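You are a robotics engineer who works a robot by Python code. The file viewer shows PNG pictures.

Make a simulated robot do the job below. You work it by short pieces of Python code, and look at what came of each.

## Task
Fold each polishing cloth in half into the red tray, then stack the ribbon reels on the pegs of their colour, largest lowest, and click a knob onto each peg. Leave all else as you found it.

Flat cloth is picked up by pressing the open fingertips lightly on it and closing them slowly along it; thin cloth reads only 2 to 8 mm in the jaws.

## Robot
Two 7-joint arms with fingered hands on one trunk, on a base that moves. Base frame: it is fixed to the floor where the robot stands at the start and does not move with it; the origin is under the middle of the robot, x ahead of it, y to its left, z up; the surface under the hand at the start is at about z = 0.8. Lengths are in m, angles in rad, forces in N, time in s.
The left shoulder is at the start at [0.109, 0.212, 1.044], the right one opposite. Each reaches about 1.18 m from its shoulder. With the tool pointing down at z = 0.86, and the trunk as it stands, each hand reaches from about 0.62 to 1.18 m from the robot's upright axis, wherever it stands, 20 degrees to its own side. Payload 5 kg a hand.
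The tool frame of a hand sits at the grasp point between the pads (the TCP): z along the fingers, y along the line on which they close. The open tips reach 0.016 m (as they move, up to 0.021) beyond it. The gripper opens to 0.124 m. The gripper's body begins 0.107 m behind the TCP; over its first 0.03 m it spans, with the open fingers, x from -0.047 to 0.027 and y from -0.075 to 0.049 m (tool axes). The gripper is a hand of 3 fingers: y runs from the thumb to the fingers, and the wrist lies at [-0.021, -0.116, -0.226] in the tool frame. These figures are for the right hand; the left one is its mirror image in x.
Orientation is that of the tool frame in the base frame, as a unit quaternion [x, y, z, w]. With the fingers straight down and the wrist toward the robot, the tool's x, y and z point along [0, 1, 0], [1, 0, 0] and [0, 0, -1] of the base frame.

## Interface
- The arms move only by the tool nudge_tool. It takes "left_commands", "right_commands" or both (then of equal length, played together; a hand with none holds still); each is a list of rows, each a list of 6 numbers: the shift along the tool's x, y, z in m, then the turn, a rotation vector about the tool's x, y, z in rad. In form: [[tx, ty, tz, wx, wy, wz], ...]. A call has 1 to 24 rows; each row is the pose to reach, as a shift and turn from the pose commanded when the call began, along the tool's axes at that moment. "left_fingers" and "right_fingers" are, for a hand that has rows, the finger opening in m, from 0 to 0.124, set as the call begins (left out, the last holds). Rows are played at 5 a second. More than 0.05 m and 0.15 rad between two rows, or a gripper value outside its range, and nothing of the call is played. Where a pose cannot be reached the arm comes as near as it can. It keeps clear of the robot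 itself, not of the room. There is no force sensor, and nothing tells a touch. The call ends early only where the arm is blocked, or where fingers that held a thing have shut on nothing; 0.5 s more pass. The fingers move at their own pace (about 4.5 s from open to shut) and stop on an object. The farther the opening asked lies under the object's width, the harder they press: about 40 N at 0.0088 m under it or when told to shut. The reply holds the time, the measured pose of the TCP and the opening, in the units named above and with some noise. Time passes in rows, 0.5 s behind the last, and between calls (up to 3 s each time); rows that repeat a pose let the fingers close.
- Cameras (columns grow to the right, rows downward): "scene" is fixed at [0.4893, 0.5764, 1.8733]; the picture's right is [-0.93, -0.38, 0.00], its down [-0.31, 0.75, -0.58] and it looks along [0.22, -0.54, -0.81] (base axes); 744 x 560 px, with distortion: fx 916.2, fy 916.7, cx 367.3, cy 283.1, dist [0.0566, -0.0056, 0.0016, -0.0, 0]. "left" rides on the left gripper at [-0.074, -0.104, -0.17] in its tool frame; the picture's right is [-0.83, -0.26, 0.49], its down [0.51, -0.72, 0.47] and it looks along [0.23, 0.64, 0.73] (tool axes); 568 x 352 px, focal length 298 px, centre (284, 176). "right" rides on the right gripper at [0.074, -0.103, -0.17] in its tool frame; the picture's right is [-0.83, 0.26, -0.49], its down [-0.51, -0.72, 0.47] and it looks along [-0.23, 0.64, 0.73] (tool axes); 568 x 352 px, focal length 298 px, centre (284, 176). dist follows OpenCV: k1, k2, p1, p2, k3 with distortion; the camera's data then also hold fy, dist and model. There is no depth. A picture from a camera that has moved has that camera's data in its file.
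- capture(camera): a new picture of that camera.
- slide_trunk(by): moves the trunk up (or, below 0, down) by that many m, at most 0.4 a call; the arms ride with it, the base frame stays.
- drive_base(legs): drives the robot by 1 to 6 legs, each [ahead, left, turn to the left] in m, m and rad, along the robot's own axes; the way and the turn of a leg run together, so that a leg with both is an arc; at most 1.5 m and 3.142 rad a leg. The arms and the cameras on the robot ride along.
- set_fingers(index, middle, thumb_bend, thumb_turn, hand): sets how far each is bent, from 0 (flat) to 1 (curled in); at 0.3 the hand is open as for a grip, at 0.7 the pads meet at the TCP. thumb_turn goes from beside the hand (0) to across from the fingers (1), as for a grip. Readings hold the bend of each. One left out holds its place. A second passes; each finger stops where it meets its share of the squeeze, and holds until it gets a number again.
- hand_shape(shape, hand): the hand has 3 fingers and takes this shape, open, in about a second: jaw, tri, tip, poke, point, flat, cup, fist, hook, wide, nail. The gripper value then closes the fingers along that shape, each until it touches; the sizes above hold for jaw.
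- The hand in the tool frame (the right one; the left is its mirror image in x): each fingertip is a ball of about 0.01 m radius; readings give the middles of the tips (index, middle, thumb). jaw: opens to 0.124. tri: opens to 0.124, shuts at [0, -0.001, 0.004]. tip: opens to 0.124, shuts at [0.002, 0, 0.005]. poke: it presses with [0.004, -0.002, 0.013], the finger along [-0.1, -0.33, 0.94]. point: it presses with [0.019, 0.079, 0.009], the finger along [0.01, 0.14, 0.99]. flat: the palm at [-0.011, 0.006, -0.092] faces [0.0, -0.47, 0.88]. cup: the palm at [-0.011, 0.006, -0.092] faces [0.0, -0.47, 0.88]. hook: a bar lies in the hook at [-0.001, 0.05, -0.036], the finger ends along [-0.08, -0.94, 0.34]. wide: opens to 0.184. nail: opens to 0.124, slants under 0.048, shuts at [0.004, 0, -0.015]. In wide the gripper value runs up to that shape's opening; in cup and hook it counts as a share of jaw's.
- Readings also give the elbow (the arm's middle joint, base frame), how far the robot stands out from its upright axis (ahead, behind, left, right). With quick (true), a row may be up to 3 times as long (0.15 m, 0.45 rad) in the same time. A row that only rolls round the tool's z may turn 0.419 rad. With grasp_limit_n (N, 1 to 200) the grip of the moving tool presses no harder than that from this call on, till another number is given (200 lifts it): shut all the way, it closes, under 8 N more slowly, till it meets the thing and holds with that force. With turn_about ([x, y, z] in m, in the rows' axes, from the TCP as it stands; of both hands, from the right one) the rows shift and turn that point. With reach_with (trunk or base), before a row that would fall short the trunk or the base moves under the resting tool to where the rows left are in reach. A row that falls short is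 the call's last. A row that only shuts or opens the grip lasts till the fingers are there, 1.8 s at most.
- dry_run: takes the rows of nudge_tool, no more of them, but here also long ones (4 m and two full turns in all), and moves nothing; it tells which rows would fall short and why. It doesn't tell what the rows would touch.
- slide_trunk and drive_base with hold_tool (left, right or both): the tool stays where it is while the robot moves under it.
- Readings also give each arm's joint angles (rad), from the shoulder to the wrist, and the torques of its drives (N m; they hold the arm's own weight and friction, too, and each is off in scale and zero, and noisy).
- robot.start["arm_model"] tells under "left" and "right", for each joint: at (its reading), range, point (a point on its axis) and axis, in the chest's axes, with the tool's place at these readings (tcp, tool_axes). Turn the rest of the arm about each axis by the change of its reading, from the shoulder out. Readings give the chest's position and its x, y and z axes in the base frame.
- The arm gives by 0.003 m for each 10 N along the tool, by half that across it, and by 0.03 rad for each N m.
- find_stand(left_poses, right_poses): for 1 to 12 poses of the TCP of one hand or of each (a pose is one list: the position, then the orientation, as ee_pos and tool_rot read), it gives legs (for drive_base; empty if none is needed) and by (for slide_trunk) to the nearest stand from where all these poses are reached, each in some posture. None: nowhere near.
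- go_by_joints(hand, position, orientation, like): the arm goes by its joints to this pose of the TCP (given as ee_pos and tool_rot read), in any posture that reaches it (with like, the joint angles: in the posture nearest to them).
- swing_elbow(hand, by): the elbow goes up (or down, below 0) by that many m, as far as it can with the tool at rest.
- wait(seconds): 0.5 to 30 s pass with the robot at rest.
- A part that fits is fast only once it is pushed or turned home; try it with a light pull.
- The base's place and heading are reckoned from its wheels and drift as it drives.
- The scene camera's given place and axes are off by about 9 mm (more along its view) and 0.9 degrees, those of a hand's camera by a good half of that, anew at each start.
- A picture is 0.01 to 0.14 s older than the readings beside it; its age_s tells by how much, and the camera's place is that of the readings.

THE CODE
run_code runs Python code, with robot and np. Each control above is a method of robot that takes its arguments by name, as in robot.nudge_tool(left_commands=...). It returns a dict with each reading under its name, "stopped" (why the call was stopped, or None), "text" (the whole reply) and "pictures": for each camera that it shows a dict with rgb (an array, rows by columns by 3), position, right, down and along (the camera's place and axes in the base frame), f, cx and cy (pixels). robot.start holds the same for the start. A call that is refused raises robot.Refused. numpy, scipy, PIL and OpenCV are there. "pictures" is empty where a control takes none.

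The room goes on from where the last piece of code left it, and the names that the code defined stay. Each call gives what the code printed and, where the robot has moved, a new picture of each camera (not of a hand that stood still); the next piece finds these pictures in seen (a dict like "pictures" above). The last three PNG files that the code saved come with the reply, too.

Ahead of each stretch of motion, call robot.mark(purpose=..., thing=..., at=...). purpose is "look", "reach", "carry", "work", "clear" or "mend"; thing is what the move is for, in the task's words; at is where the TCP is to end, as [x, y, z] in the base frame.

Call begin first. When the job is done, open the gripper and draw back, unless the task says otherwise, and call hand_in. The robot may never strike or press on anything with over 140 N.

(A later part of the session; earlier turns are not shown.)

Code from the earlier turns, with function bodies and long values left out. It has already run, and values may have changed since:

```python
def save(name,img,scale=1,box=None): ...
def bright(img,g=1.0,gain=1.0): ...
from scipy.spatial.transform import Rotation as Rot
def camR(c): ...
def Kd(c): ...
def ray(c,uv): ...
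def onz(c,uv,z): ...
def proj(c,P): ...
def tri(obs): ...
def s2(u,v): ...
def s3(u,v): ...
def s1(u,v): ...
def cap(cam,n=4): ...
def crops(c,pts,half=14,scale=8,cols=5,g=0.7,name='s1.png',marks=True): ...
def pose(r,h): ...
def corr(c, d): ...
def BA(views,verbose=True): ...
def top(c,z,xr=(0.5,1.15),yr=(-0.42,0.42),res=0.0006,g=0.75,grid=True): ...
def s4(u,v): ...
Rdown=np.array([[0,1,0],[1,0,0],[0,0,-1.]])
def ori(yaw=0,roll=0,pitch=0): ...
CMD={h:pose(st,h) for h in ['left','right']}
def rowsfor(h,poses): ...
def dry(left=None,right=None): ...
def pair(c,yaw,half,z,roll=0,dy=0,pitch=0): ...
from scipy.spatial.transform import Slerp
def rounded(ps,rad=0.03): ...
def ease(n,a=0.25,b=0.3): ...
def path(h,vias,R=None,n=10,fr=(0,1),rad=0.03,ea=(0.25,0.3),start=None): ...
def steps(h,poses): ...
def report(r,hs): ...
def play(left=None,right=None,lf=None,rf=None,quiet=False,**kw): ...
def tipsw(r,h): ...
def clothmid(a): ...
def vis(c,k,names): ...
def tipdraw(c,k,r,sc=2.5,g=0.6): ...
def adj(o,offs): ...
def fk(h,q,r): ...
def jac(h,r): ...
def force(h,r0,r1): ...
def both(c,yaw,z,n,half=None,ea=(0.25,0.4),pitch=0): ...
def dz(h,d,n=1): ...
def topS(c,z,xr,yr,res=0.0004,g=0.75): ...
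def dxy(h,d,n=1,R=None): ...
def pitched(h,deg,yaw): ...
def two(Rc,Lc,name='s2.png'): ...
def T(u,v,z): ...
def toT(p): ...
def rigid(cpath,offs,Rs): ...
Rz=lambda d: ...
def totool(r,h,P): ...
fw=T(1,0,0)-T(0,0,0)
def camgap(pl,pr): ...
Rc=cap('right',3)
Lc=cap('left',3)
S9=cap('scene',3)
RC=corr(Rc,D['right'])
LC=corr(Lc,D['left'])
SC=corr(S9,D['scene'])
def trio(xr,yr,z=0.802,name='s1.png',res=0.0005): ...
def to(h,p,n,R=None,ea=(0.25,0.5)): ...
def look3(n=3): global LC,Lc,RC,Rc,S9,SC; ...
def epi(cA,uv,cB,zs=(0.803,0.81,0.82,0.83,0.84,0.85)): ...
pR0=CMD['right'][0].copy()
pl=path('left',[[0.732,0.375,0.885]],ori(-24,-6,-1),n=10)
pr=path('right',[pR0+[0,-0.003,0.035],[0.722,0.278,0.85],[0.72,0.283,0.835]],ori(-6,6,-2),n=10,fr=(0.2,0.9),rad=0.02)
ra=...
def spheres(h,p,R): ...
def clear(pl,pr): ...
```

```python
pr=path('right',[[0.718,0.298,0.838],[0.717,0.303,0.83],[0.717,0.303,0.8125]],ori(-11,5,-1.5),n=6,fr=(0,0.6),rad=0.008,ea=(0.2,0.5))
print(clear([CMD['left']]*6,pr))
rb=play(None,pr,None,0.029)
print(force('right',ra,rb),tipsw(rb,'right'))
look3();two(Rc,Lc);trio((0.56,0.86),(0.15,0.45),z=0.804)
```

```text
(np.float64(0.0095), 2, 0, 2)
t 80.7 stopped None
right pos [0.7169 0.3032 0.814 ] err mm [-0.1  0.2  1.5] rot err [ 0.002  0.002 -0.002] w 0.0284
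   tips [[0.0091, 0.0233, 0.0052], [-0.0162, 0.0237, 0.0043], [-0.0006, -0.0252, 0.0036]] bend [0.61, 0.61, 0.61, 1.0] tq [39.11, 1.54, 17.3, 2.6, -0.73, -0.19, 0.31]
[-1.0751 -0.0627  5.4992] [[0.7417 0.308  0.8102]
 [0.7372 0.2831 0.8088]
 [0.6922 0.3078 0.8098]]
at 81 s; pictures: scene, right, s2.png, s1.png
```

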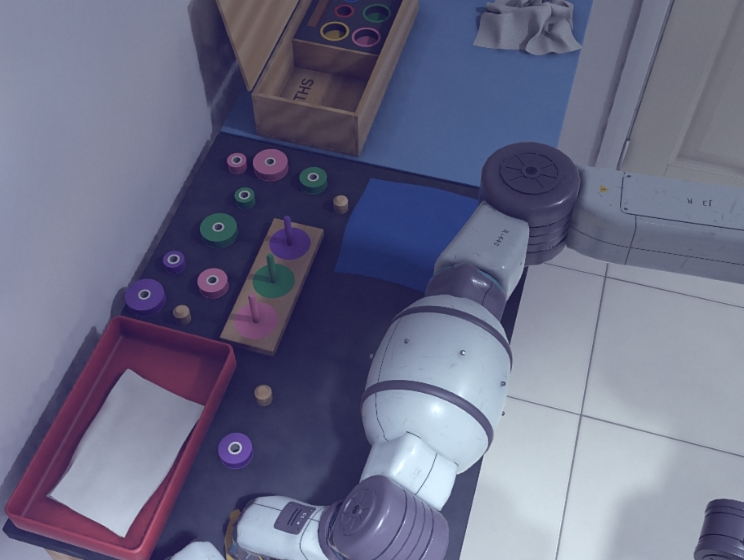

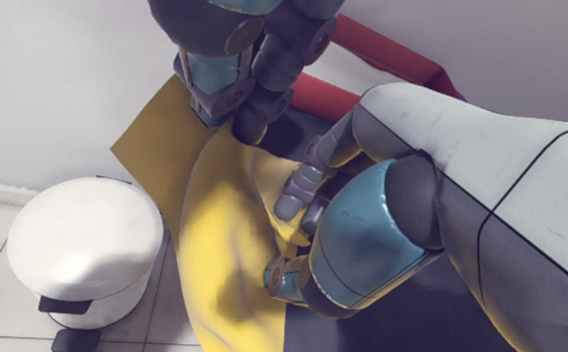

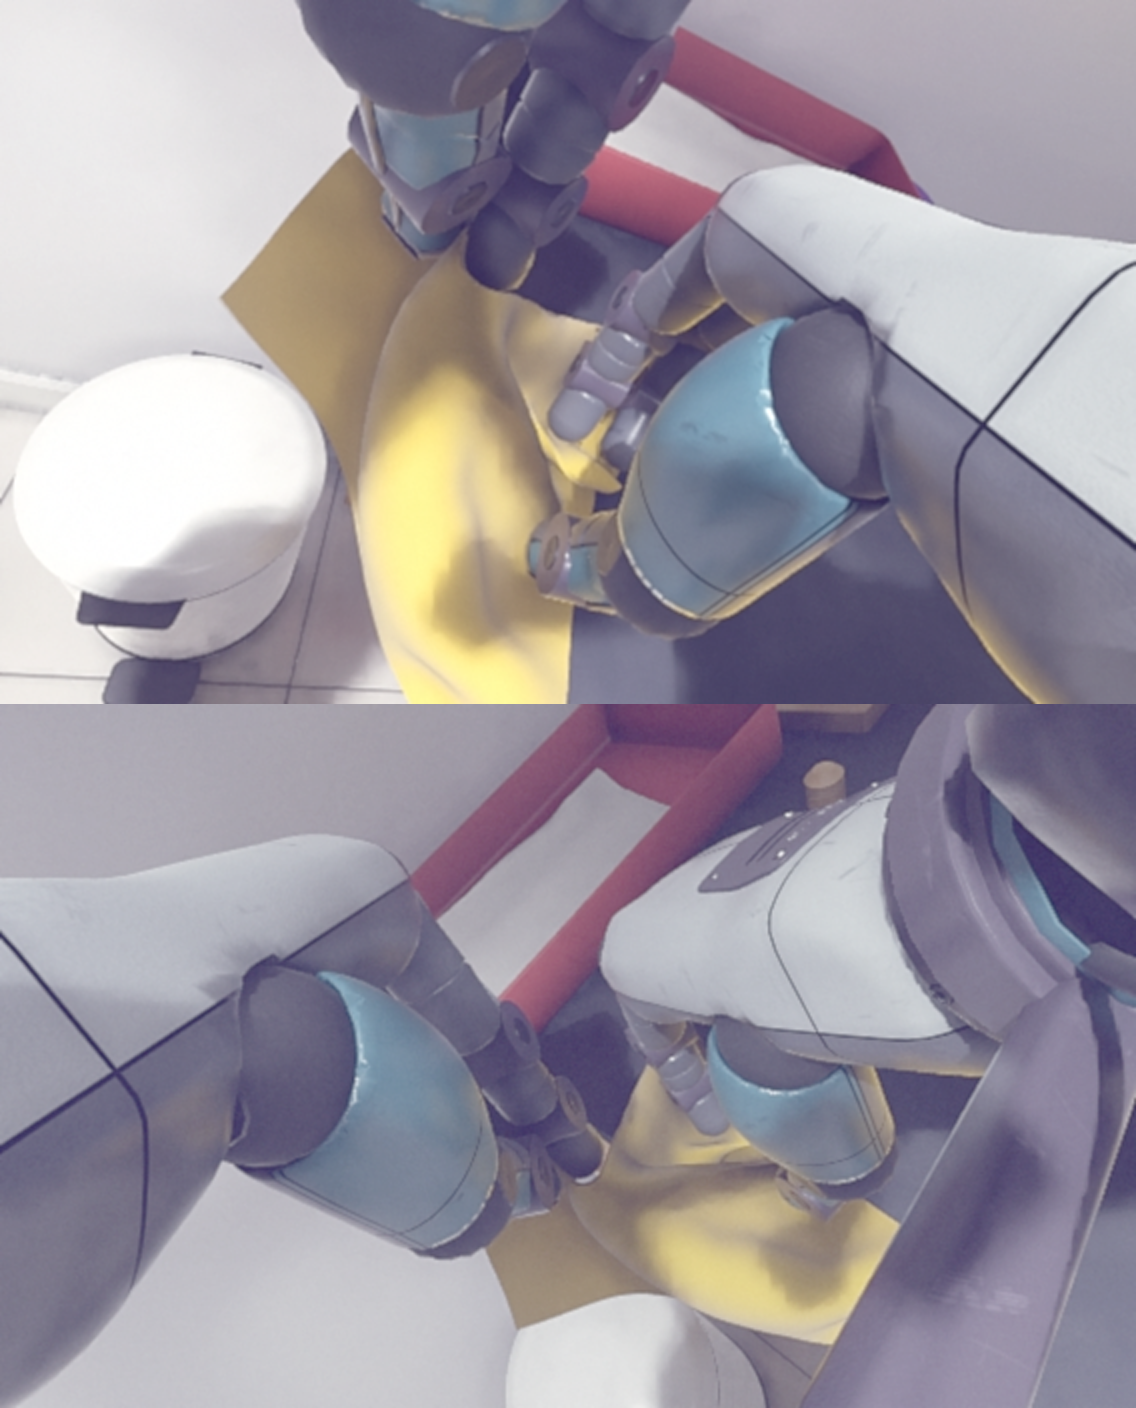

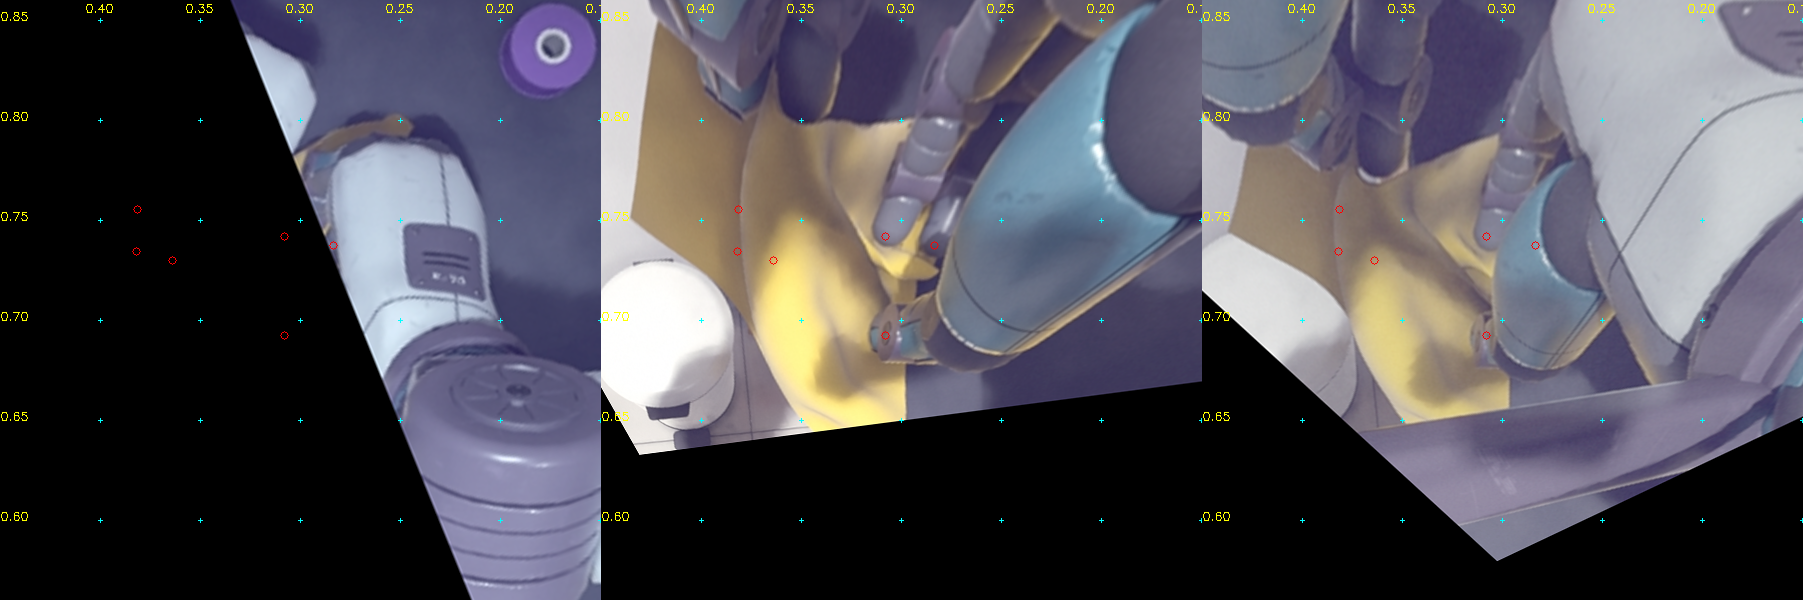

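```python
rc=play(None,dz('right',0.0),None,0.0)
def gapti(r,h):
    t=np.array(r[h+'_fingertips']); return np.linalg.norm(t[0]-t[2]).round(4),np.linalg.norm(t[1]-t[2]).round(4)
print(gapti(rc,'right'))
look3();two(Rc,Lc,'s1.png')
pl=path('left',[[0.739,0.40,0.885]],ori(-26,-6,-1),n=5);pr=path('right',[[0.717,0.296,0.832]],None,n=5)
print(clear(pl,pr))
rd=play(pl,pr)
print(gapti(rd,'right'))
look3();two(Rc,Lc,'s2.png')
```

```text
t 82.8 stopped None
right pos [0.7166 0.3033 0.8138] err mm [-0.4  0.3  1.3] rot err [ 0.002  0.002 -0.002] w 0.0
   tips [[0.0088, 0.0056, 0.0065], [-0.0158, 0.0092, 0.0014], [-0.0022, -0.0091, 0.0028]] bend [0.69, 0.71, 0.7, 1.0] tq [39.82, 2.53, 16.61, 1.67, -1.05, 0.06, 0.33]
(np.float64(0.0187), np.float64(0.0228))
(np.float64(0.0171), 0, 0, 2)
t 84.8 stopped None
left pos [0.7396 0.3984 0.8831] err mm [ 0.6 -1.6 -1.9] rot err [0.002 0.002 0.   ] w 0.0007
   tips [[-0.0106, 0.0022, 0.0055], [0.0155, 0.0184, 0.0017], [0.0073, -0.0007, 0.0005]] bend [0.71, 0.67, 0.72, 1.0] tq [32.25, 21.27, 23.07, 0.64, -0.8, 1.2, -0.27]
right pos [0.7172 0.2972 0.8328] err mm [0.2 1.2 0.8] rot err [ 0.005  0.002 -0.002] w 0.0
   tips [[0.0088, 0.0056, 0.0065], [-0.0157, 0.0082, 0.0024], [-0.0015, -0.0084, 0.0032]] bend [0.69, 0.71, 0.71, 1.0] tq [40.16, 5.71, 16.99, 0.01, -0.51, 1.5, -0.01]
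(np.float64(0.0177), np.float64(0.0219))
at 85 s; pictures: scene, right, left, s1.png, s2.png
```

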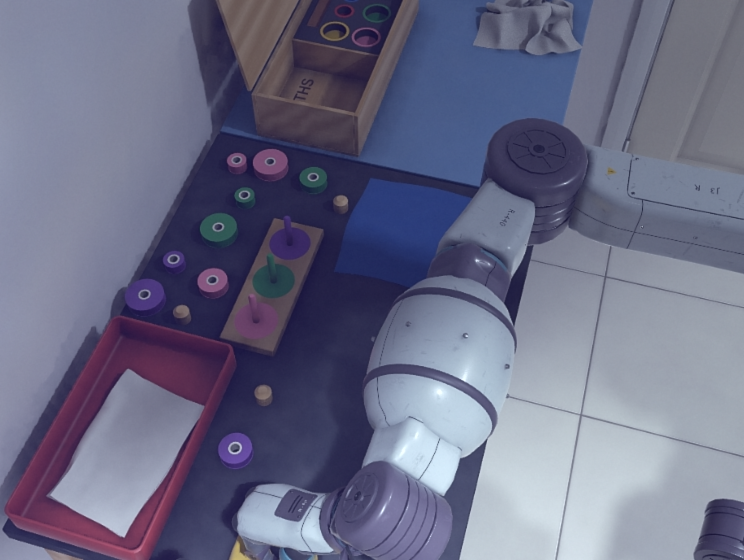

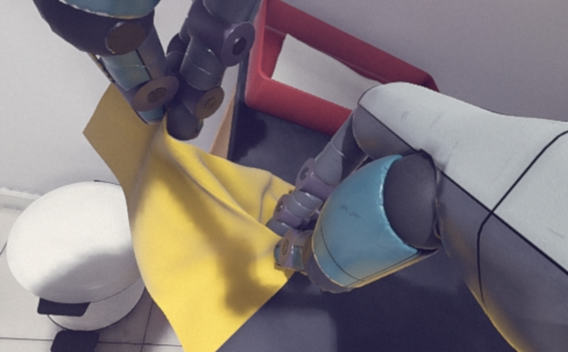

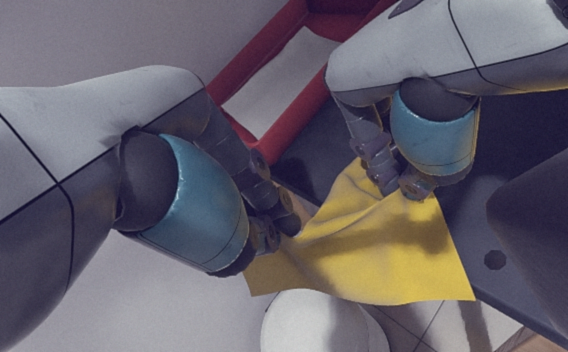

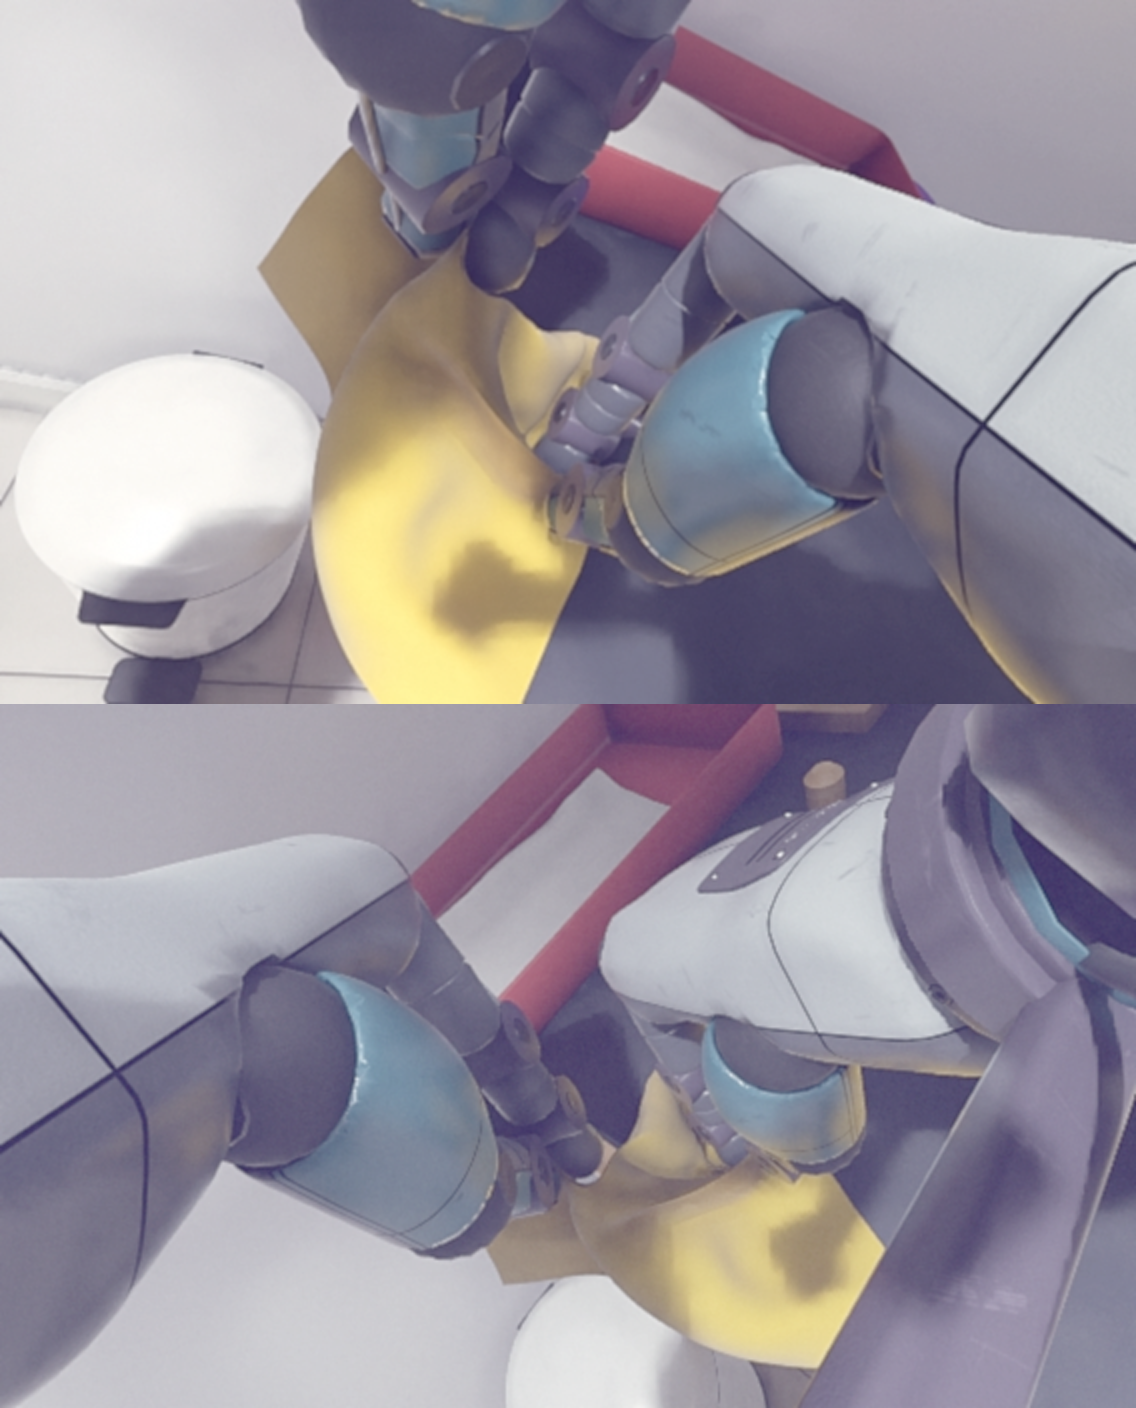

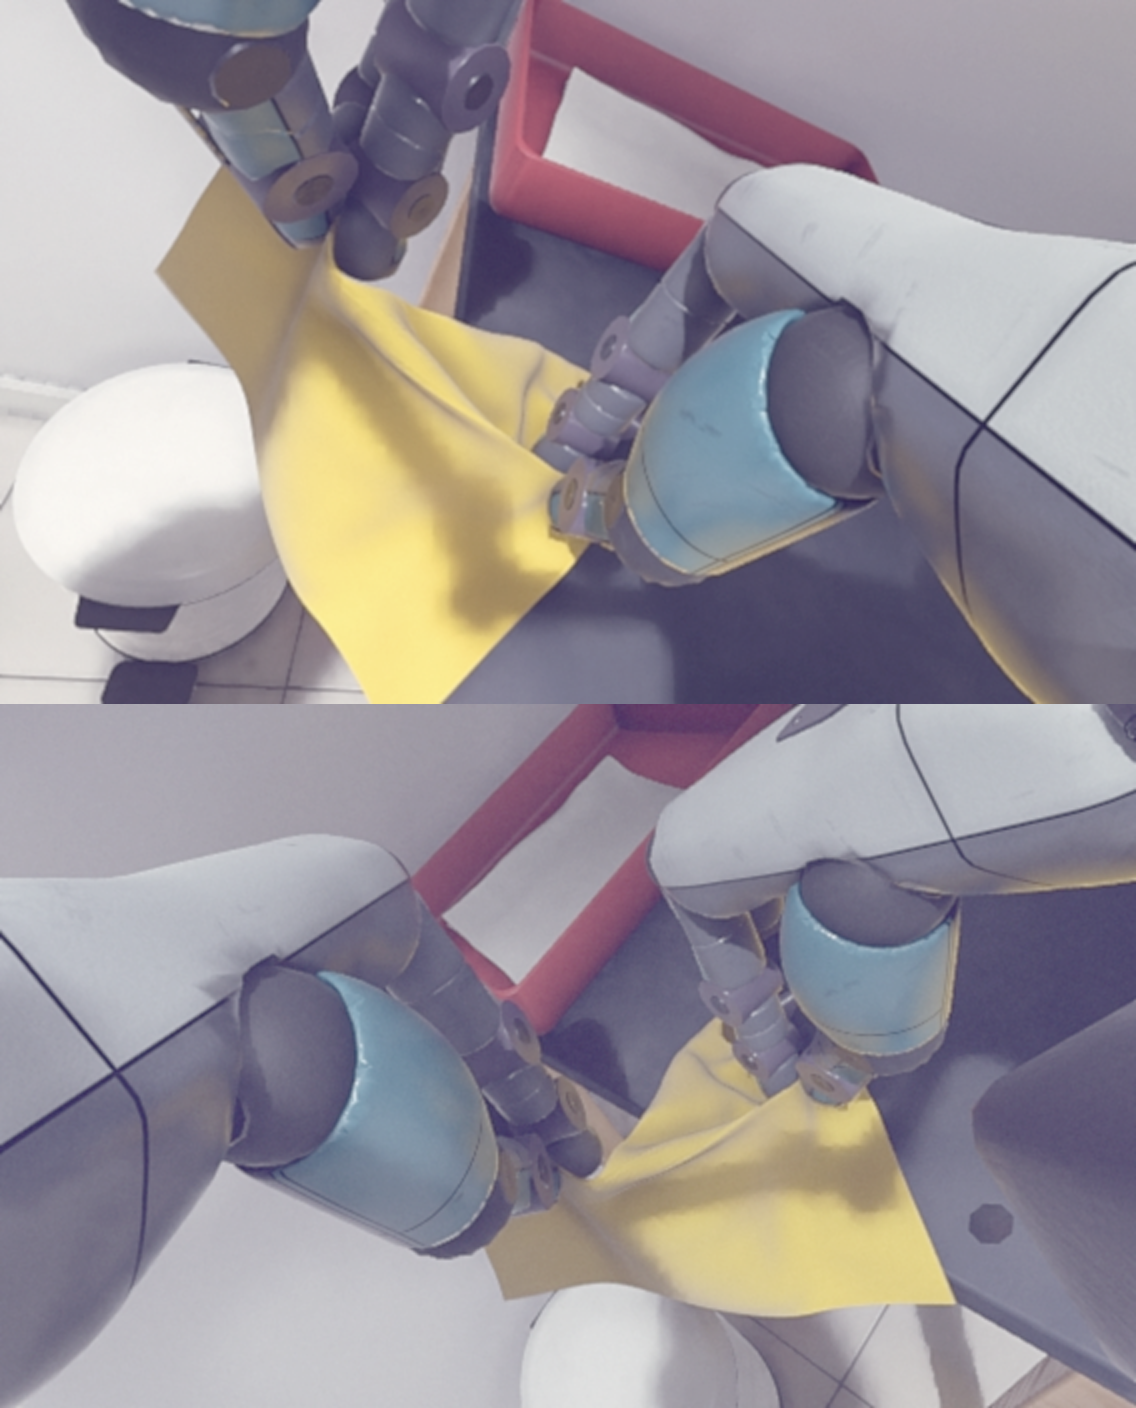

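```python
robot.mark(purpose='work',thing='yellow polishing cloth',at=[0.735,0.20,0.945])
a=pair((0.73,0.255),2,0.0535,0.945,13,10,-2)
c0=(CMD['left'][0]+CMD['right'][0])/2; d0=CMD['left'][0]-CMD['right'][0]
c1=(a[0][0]+a[1][0])/2; d1=a[0][0]-a[1][0]
n=12
cp=path('left',[[c0[0],c0[1]-0.01,0.925],c1],None,n=n,rad=0.04,start=(c0,Rdown))
pl=[];pr=[]
sl=Slerp([0,1],Rot.from_matrix([CMD['left'][1],a[0][1]]));sr=Slerp([0,1],Rot.from_matrix([CMD['right'][1],a[1][1]]))
for i,(c,_) in enumerate(cp):
    f=ease(n)[i]; g=min(1,f*1.5); d=d0+(d1-d0)*g; d=d/np.linalg.norm(d)*(0.110 if i==0 else 0.107)
    k=min(1,f*2.2)
    pl.append((c+d/2,sl(g).as_matrix() if False else (Rot.from_matrix(sl(f).as_matrix())).as_matrix())); pr.append((c-d/2,sr(k).as_matrix()))
print([clear([l],[r_])[0] for l,r_ in zip(pl,pr)],steps('left',pl),steps('right',pr),dry(pl,pr).split('\n')[0])
```

```text
[np.float64(0.0159), np.float64(0.0132), np.float64(0.0171), np.float64(0.028), np.float64(0.0427), np.float64(0.0489), np.float64(0.0472), np.float64(0.0454), np.float64(0.0436), np.float64(0.0423), np.float64(0.0415), np.float64(0.0412)] (np.float64(0.01576662988480558), 0.03810317260970895) (np.float64(0.020390748327760475), 0.10440882151246102) every row is in reach
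at 85 s; pictures: scene
```

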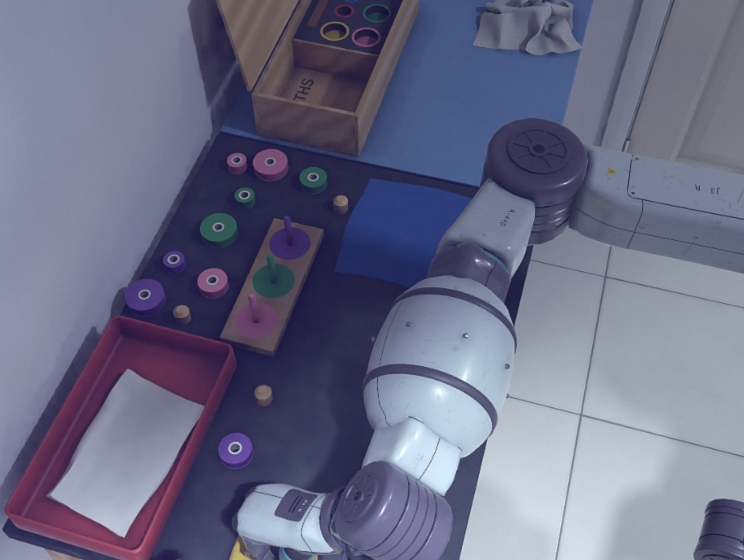

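```python
a=pair((0.73,0.255),2,0.0535,0.945,10,9,-2)
pl=[];pr=[]
sl=Slerp([0,1],Rot.from_matrix([CMD['left'][1],a[0][1]]));sr=Slerp([0,1],Rot.from_matrix([CMD['right'][1],a[1][1]]))
for i,(c,_) in enumerate(cp):
    f=ease(n)[i]; g=min(1,f*1.5); d=d0+(d1-d0)*g; d=d/np.linalg.norm(d)*(0.110 if i==0 else 0.107)
    pl.append((c+d/2,sl(f).as_matrix())); pr.append((c-d/2,sr(min(1,f*2.4)).as_matrix()))
print([clear([l],[r_])[0] for l,r_ in zip(pl,pr)])
rn=play(pl,pr)
print(gapti(rn,'right'),gapti(rn,'left'))
look3();two(Rc,Lc)
save('s1.png',bright(S9['rgb'],0.75),4,(170,340,470,560))
```

```text
[np.float64(0.0159), np.float64(0.0126), np.float64(0.0145), np.float64(0.0221), np.float64(0.0334), np.float64(0.0316), np.float64(0.0283), np.float64(0.0251), np.float64(0.0221), np.float64(0.0199), np.float64(0.0185), np.float64(0.0179)]
t 88.1 stopped None
left pos [0.7286 0.3078 0.9449] err mm [ 0.5 -0.7 -0.1] rot err [ 0.006 -0.002 -0.004] w 0.0007
   tips [[-0.0093, 0.0012, 0.0038], [0.0155, 0.0184, 0.0017], [0.0073, -0.0007, 0.0005]] bend [0.71, 0.67, 0.72, 1.0] tq [31.07, 12.83, 19.31, 1.31, -0.41, 1.05, -0.04]
right pos [0.7325 0.2018 0.9445] err mm [ 0.6  0.3 -0.5] rot err [ 0.004  0.002 -0.003] w 0.0
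   tips [[0.0091, 0.0035, 0.0052], [-0.0157, 0.0082, 0.0024], [-0.0028, -0.0071, 0.0027]] bend [0.69, 0.71, 0.71, 1.0] tq [43.27, 3.0, 20.46, -1.07, -1.05, -0.67, 0.34]
(np.float64(0.0161), np.float64(0.02)) (np.float64(0.017), np.float64(0.0208))
at 88 s; pictures: scene, right, left, s2.png, s1.png
```

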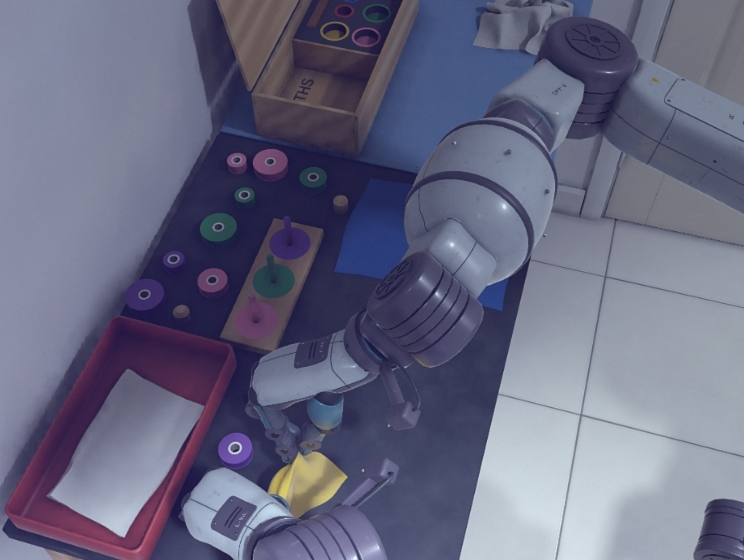

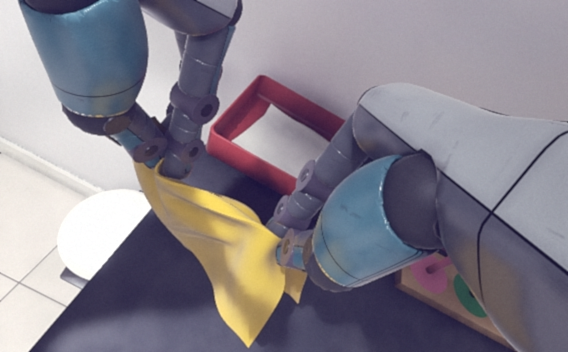

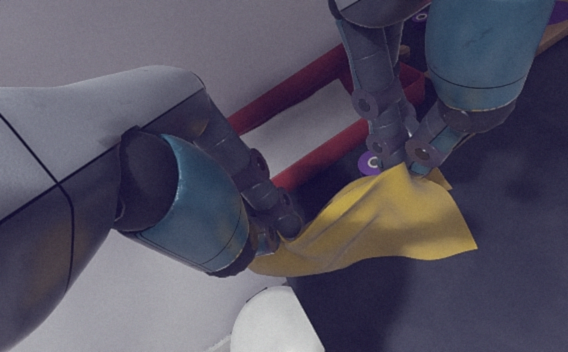

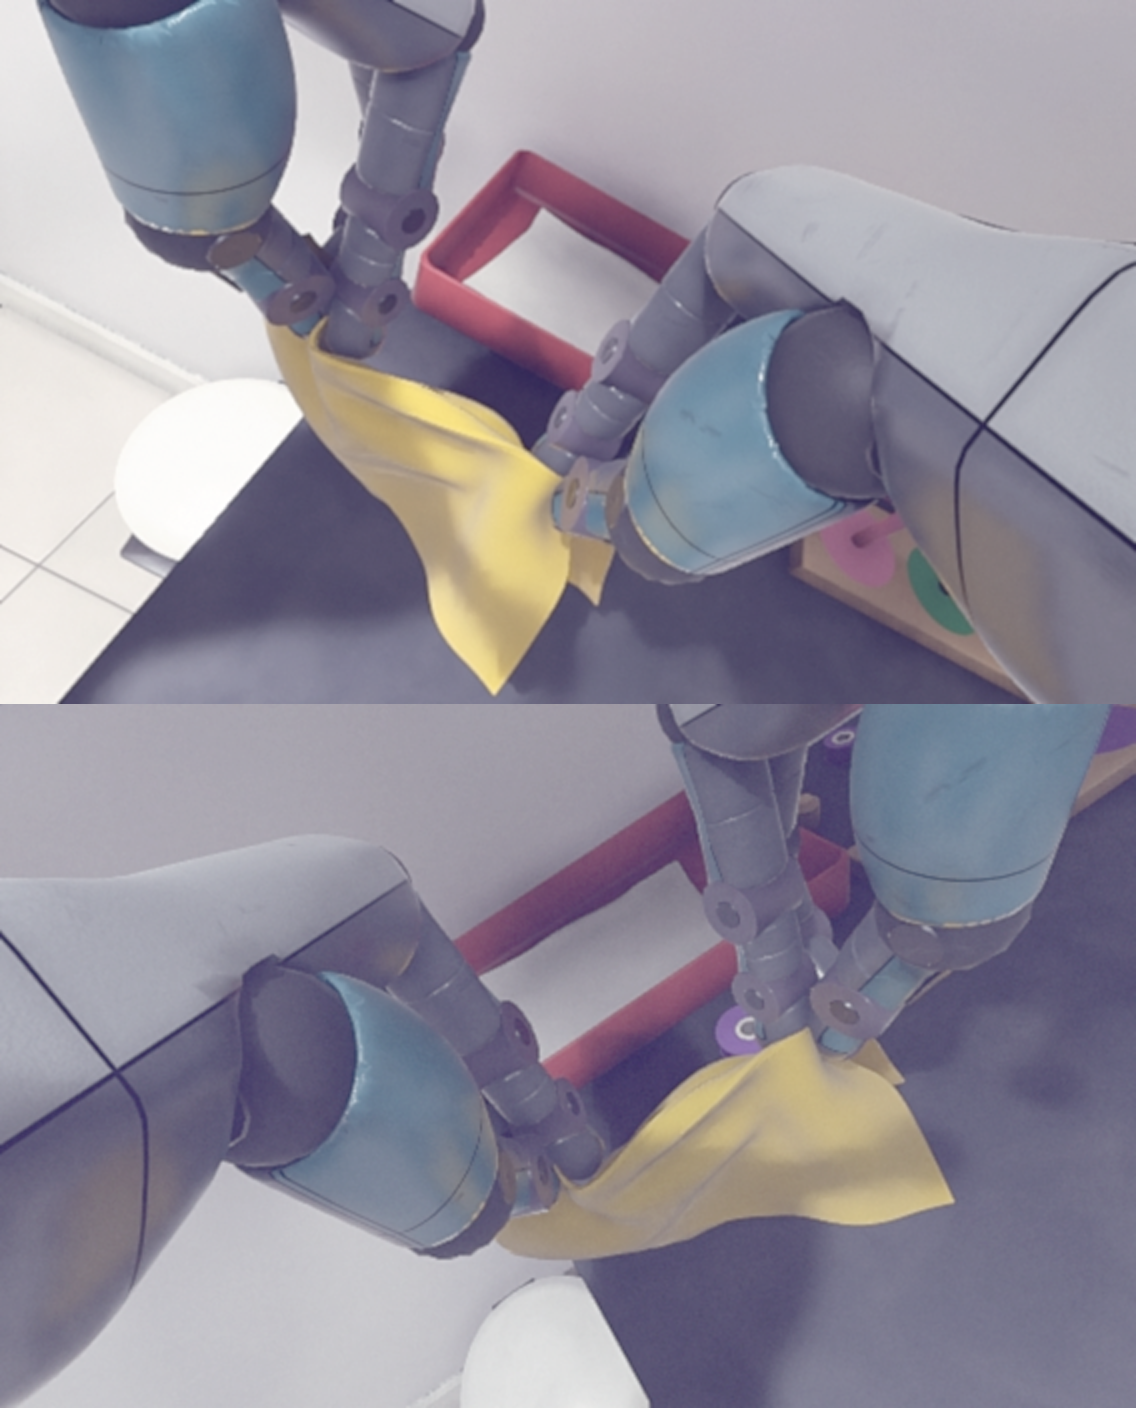

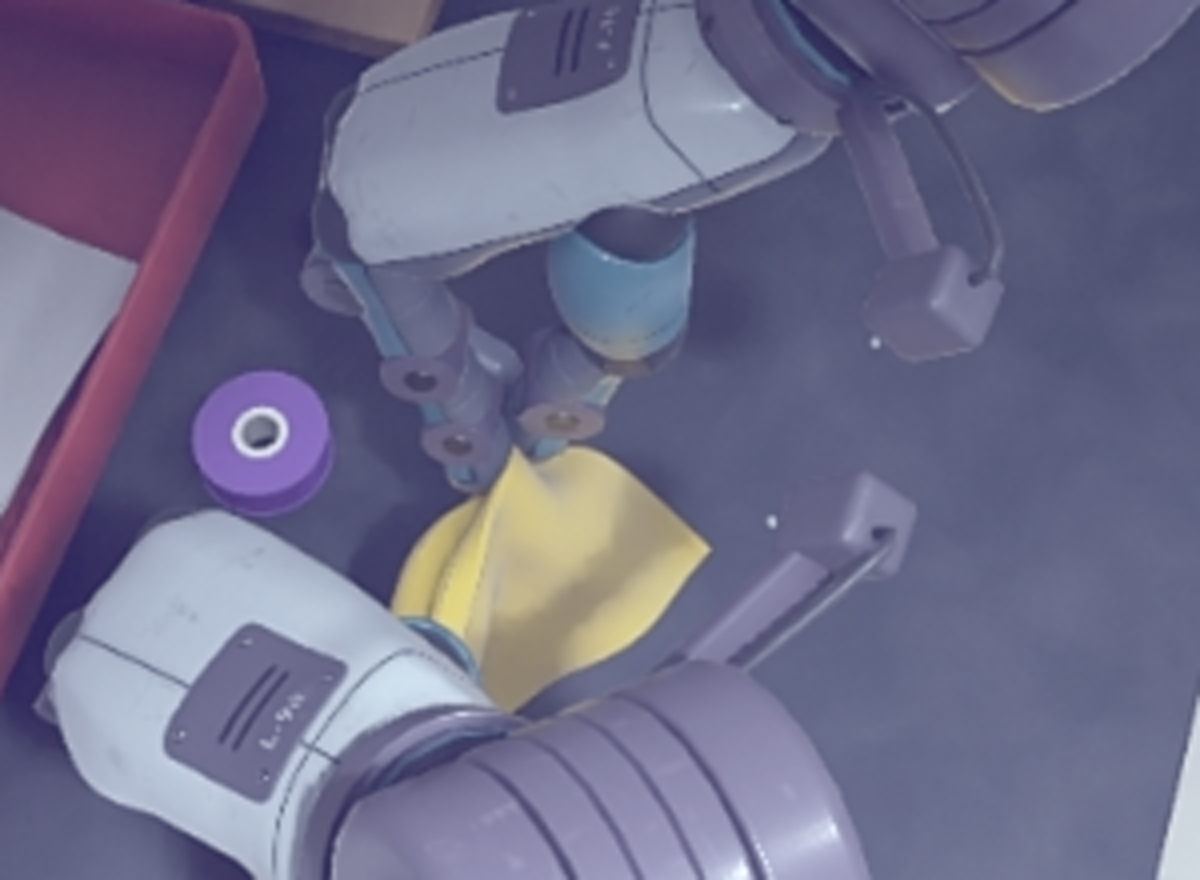

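```python
look3(6)
for n,o in [('near right',[(RC,(247.5,347.5)),(LC,(477.5,249.5)),(SC,(170+711/4-.375,340+549/4-.375))]),('far right',[(RC,(299,302.5)),(LC,(452.5,190))]),('apex',[(LC,(404,162)),(SC,(170+514/4-.375,340+447/4-.375))])]:
    P,e=tri(o); print(n,P,np.round(e,4))
print(tipsw(rn,'left'),tipsw(rn,'right'))
save('s1.png',bright(Rc['rgb'],1.0,1.1),6,(110,130,330,352))
save('s2.png',bright(Lc['rgb'],0.8,1.6),5,(230,140,500,300))
```

```text
near right [0.6779 0.1831 0.8693] [0.0012 0.0013 0.001 ]
far right [0.7362 0.1564 0.8551] [0.0017 0.0017]
apex [0.7227 0.2089 0.9533] [0.0007 0.0007]
[[0.7287 0.2979 0.9428]
 [0.7488 0.3205 0.9413]
 [0.7288 0.3149 0.9432]] [[0.7343 0.2122 0.9411]
 [0.7435 0.1886 0.9396]
 [0.726  0.1983 0.9411]]
at 88 s; pictures: s1.png, s2.png
```

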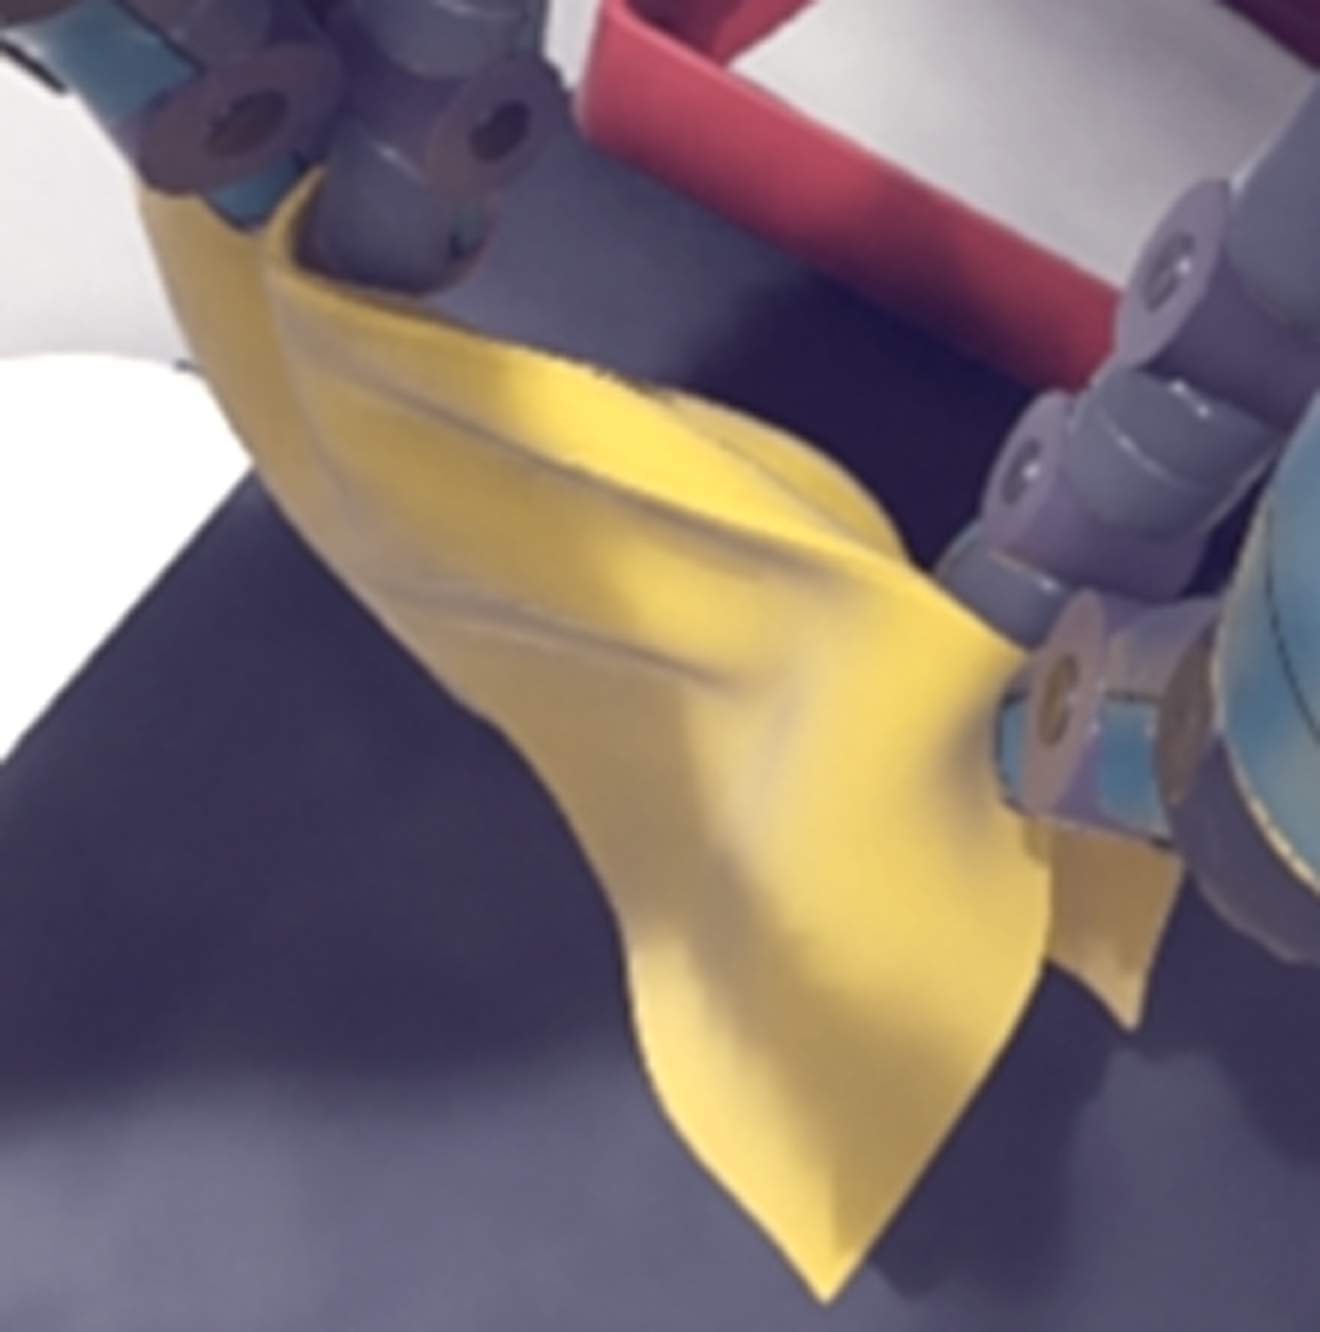

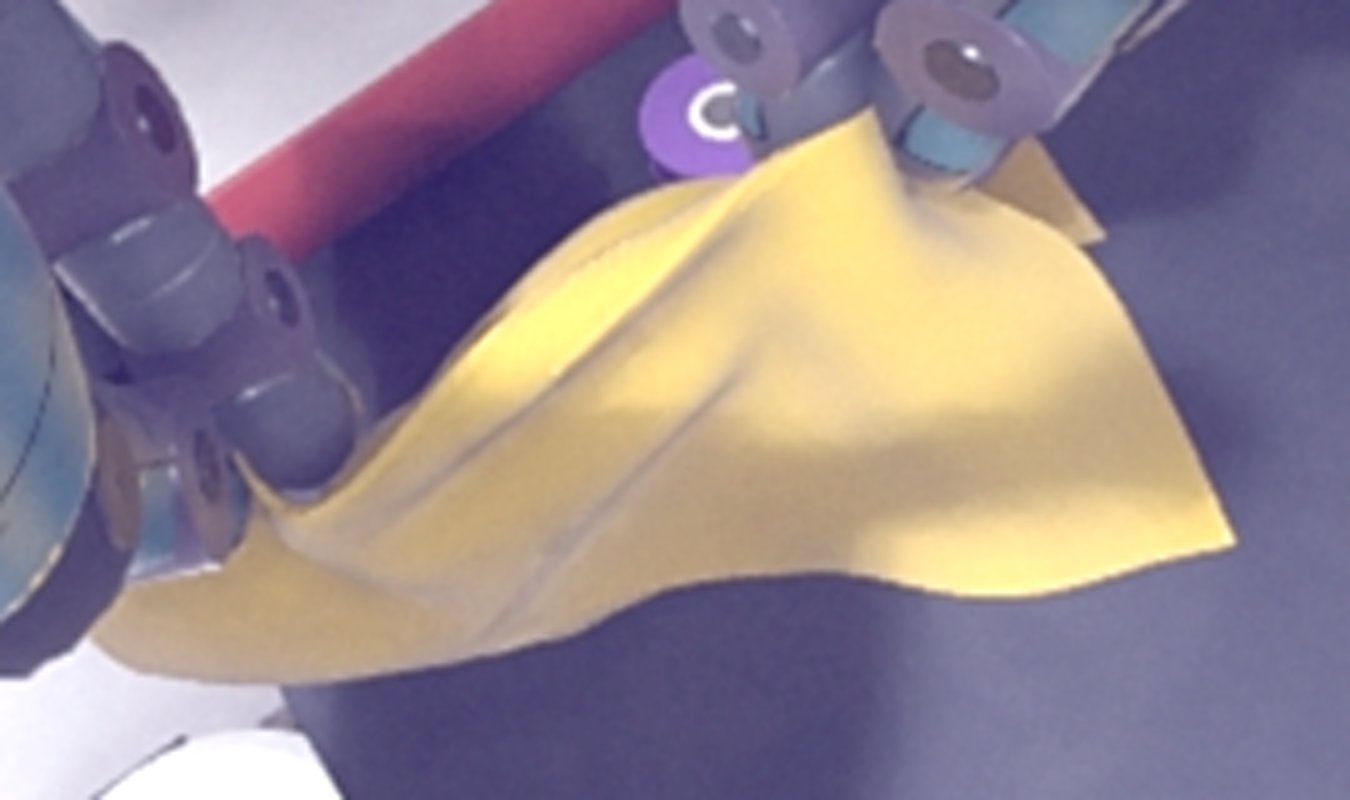

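```python
c0=(CMD['left'][0]+CMD['right'][0])/2
v0=0.012
cp=path('left',[T(-0.13,v0,0.935),T(-0.07,v0,0.915),T(-0.02,v0,0.883),T(0.025,v0,0.842)],None,n=17,rad=0.07,ea=(0.2,0.45),start=(c0,Rdown))
o=T(0.0,0.054,0)-T(0,0,0)
pl,pr=rigid(cp,{'left':(CMD['left'][0]-c0,o-fw*0.002),'right':(CMD['right'][0]-c0,-o+fw*0.002)},{'left':ori(5.6-5,-11,0),'right':ori(5.6+9,11,0)})
print(steps('left',pl),steps('right',pr),clear(pl,pr),dry(pl,pr).split('\n')[0])
if 'every row' in dry(pl,pr):
    robot.mark(purpose='carry',thing='yellow polishing cloth',at=[float(x) for x in pr[-1][0]])
    ro=play(pl,pr)
    look3();two(Rc,Lc,'s1.png')
    save('s2.png',bright(S9['rgb'],0.75),4,(0,300,300,560))
```

```text
(np.float64(0.024591598967187933), 0.015531191619076522) (np.float64(0.025479079570181692), 0.009315533574462747) (np.float64(0.0169), 16, 0, 0) every row is in reach
t 92.3 stopped None
left pos [0.98   0.2782 0.842 ] err mm [ 0.1 -0.7  0. ] rot err [ 0.005  0.001 -0.005] w 0.0007
   tips [[-0.0086, 0.0004, 0.0039], [0.0155, 0.0184, 0.0017], [0.0073, -0.0007, 0.0005]] bend [0.71, 0.67, 0.72, 1.0] tq [47.73, 7.48, 18.66, 7.5, -0.25, 1.27, 0.04]
right pos [0.9947 0.1721 0.8406] err mm [ 0.2  0.3 -1.4] rot err [ 0.002  0.005 -0.004] w 0.0
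   tips [[0.0091, 0.0035, 0.0052], [-0.0157, 0.0082, 0.0024], [-0.0028, -0.0071, 0.0027]] bend [0.69, 0.71, 0.71, 1.0] tq [54.45, 1.79, 16.19, 4.62, -0.35, -1.53, 0.37]
at 92 s; pictures: scene, right, left, s1.png, s2.png
```

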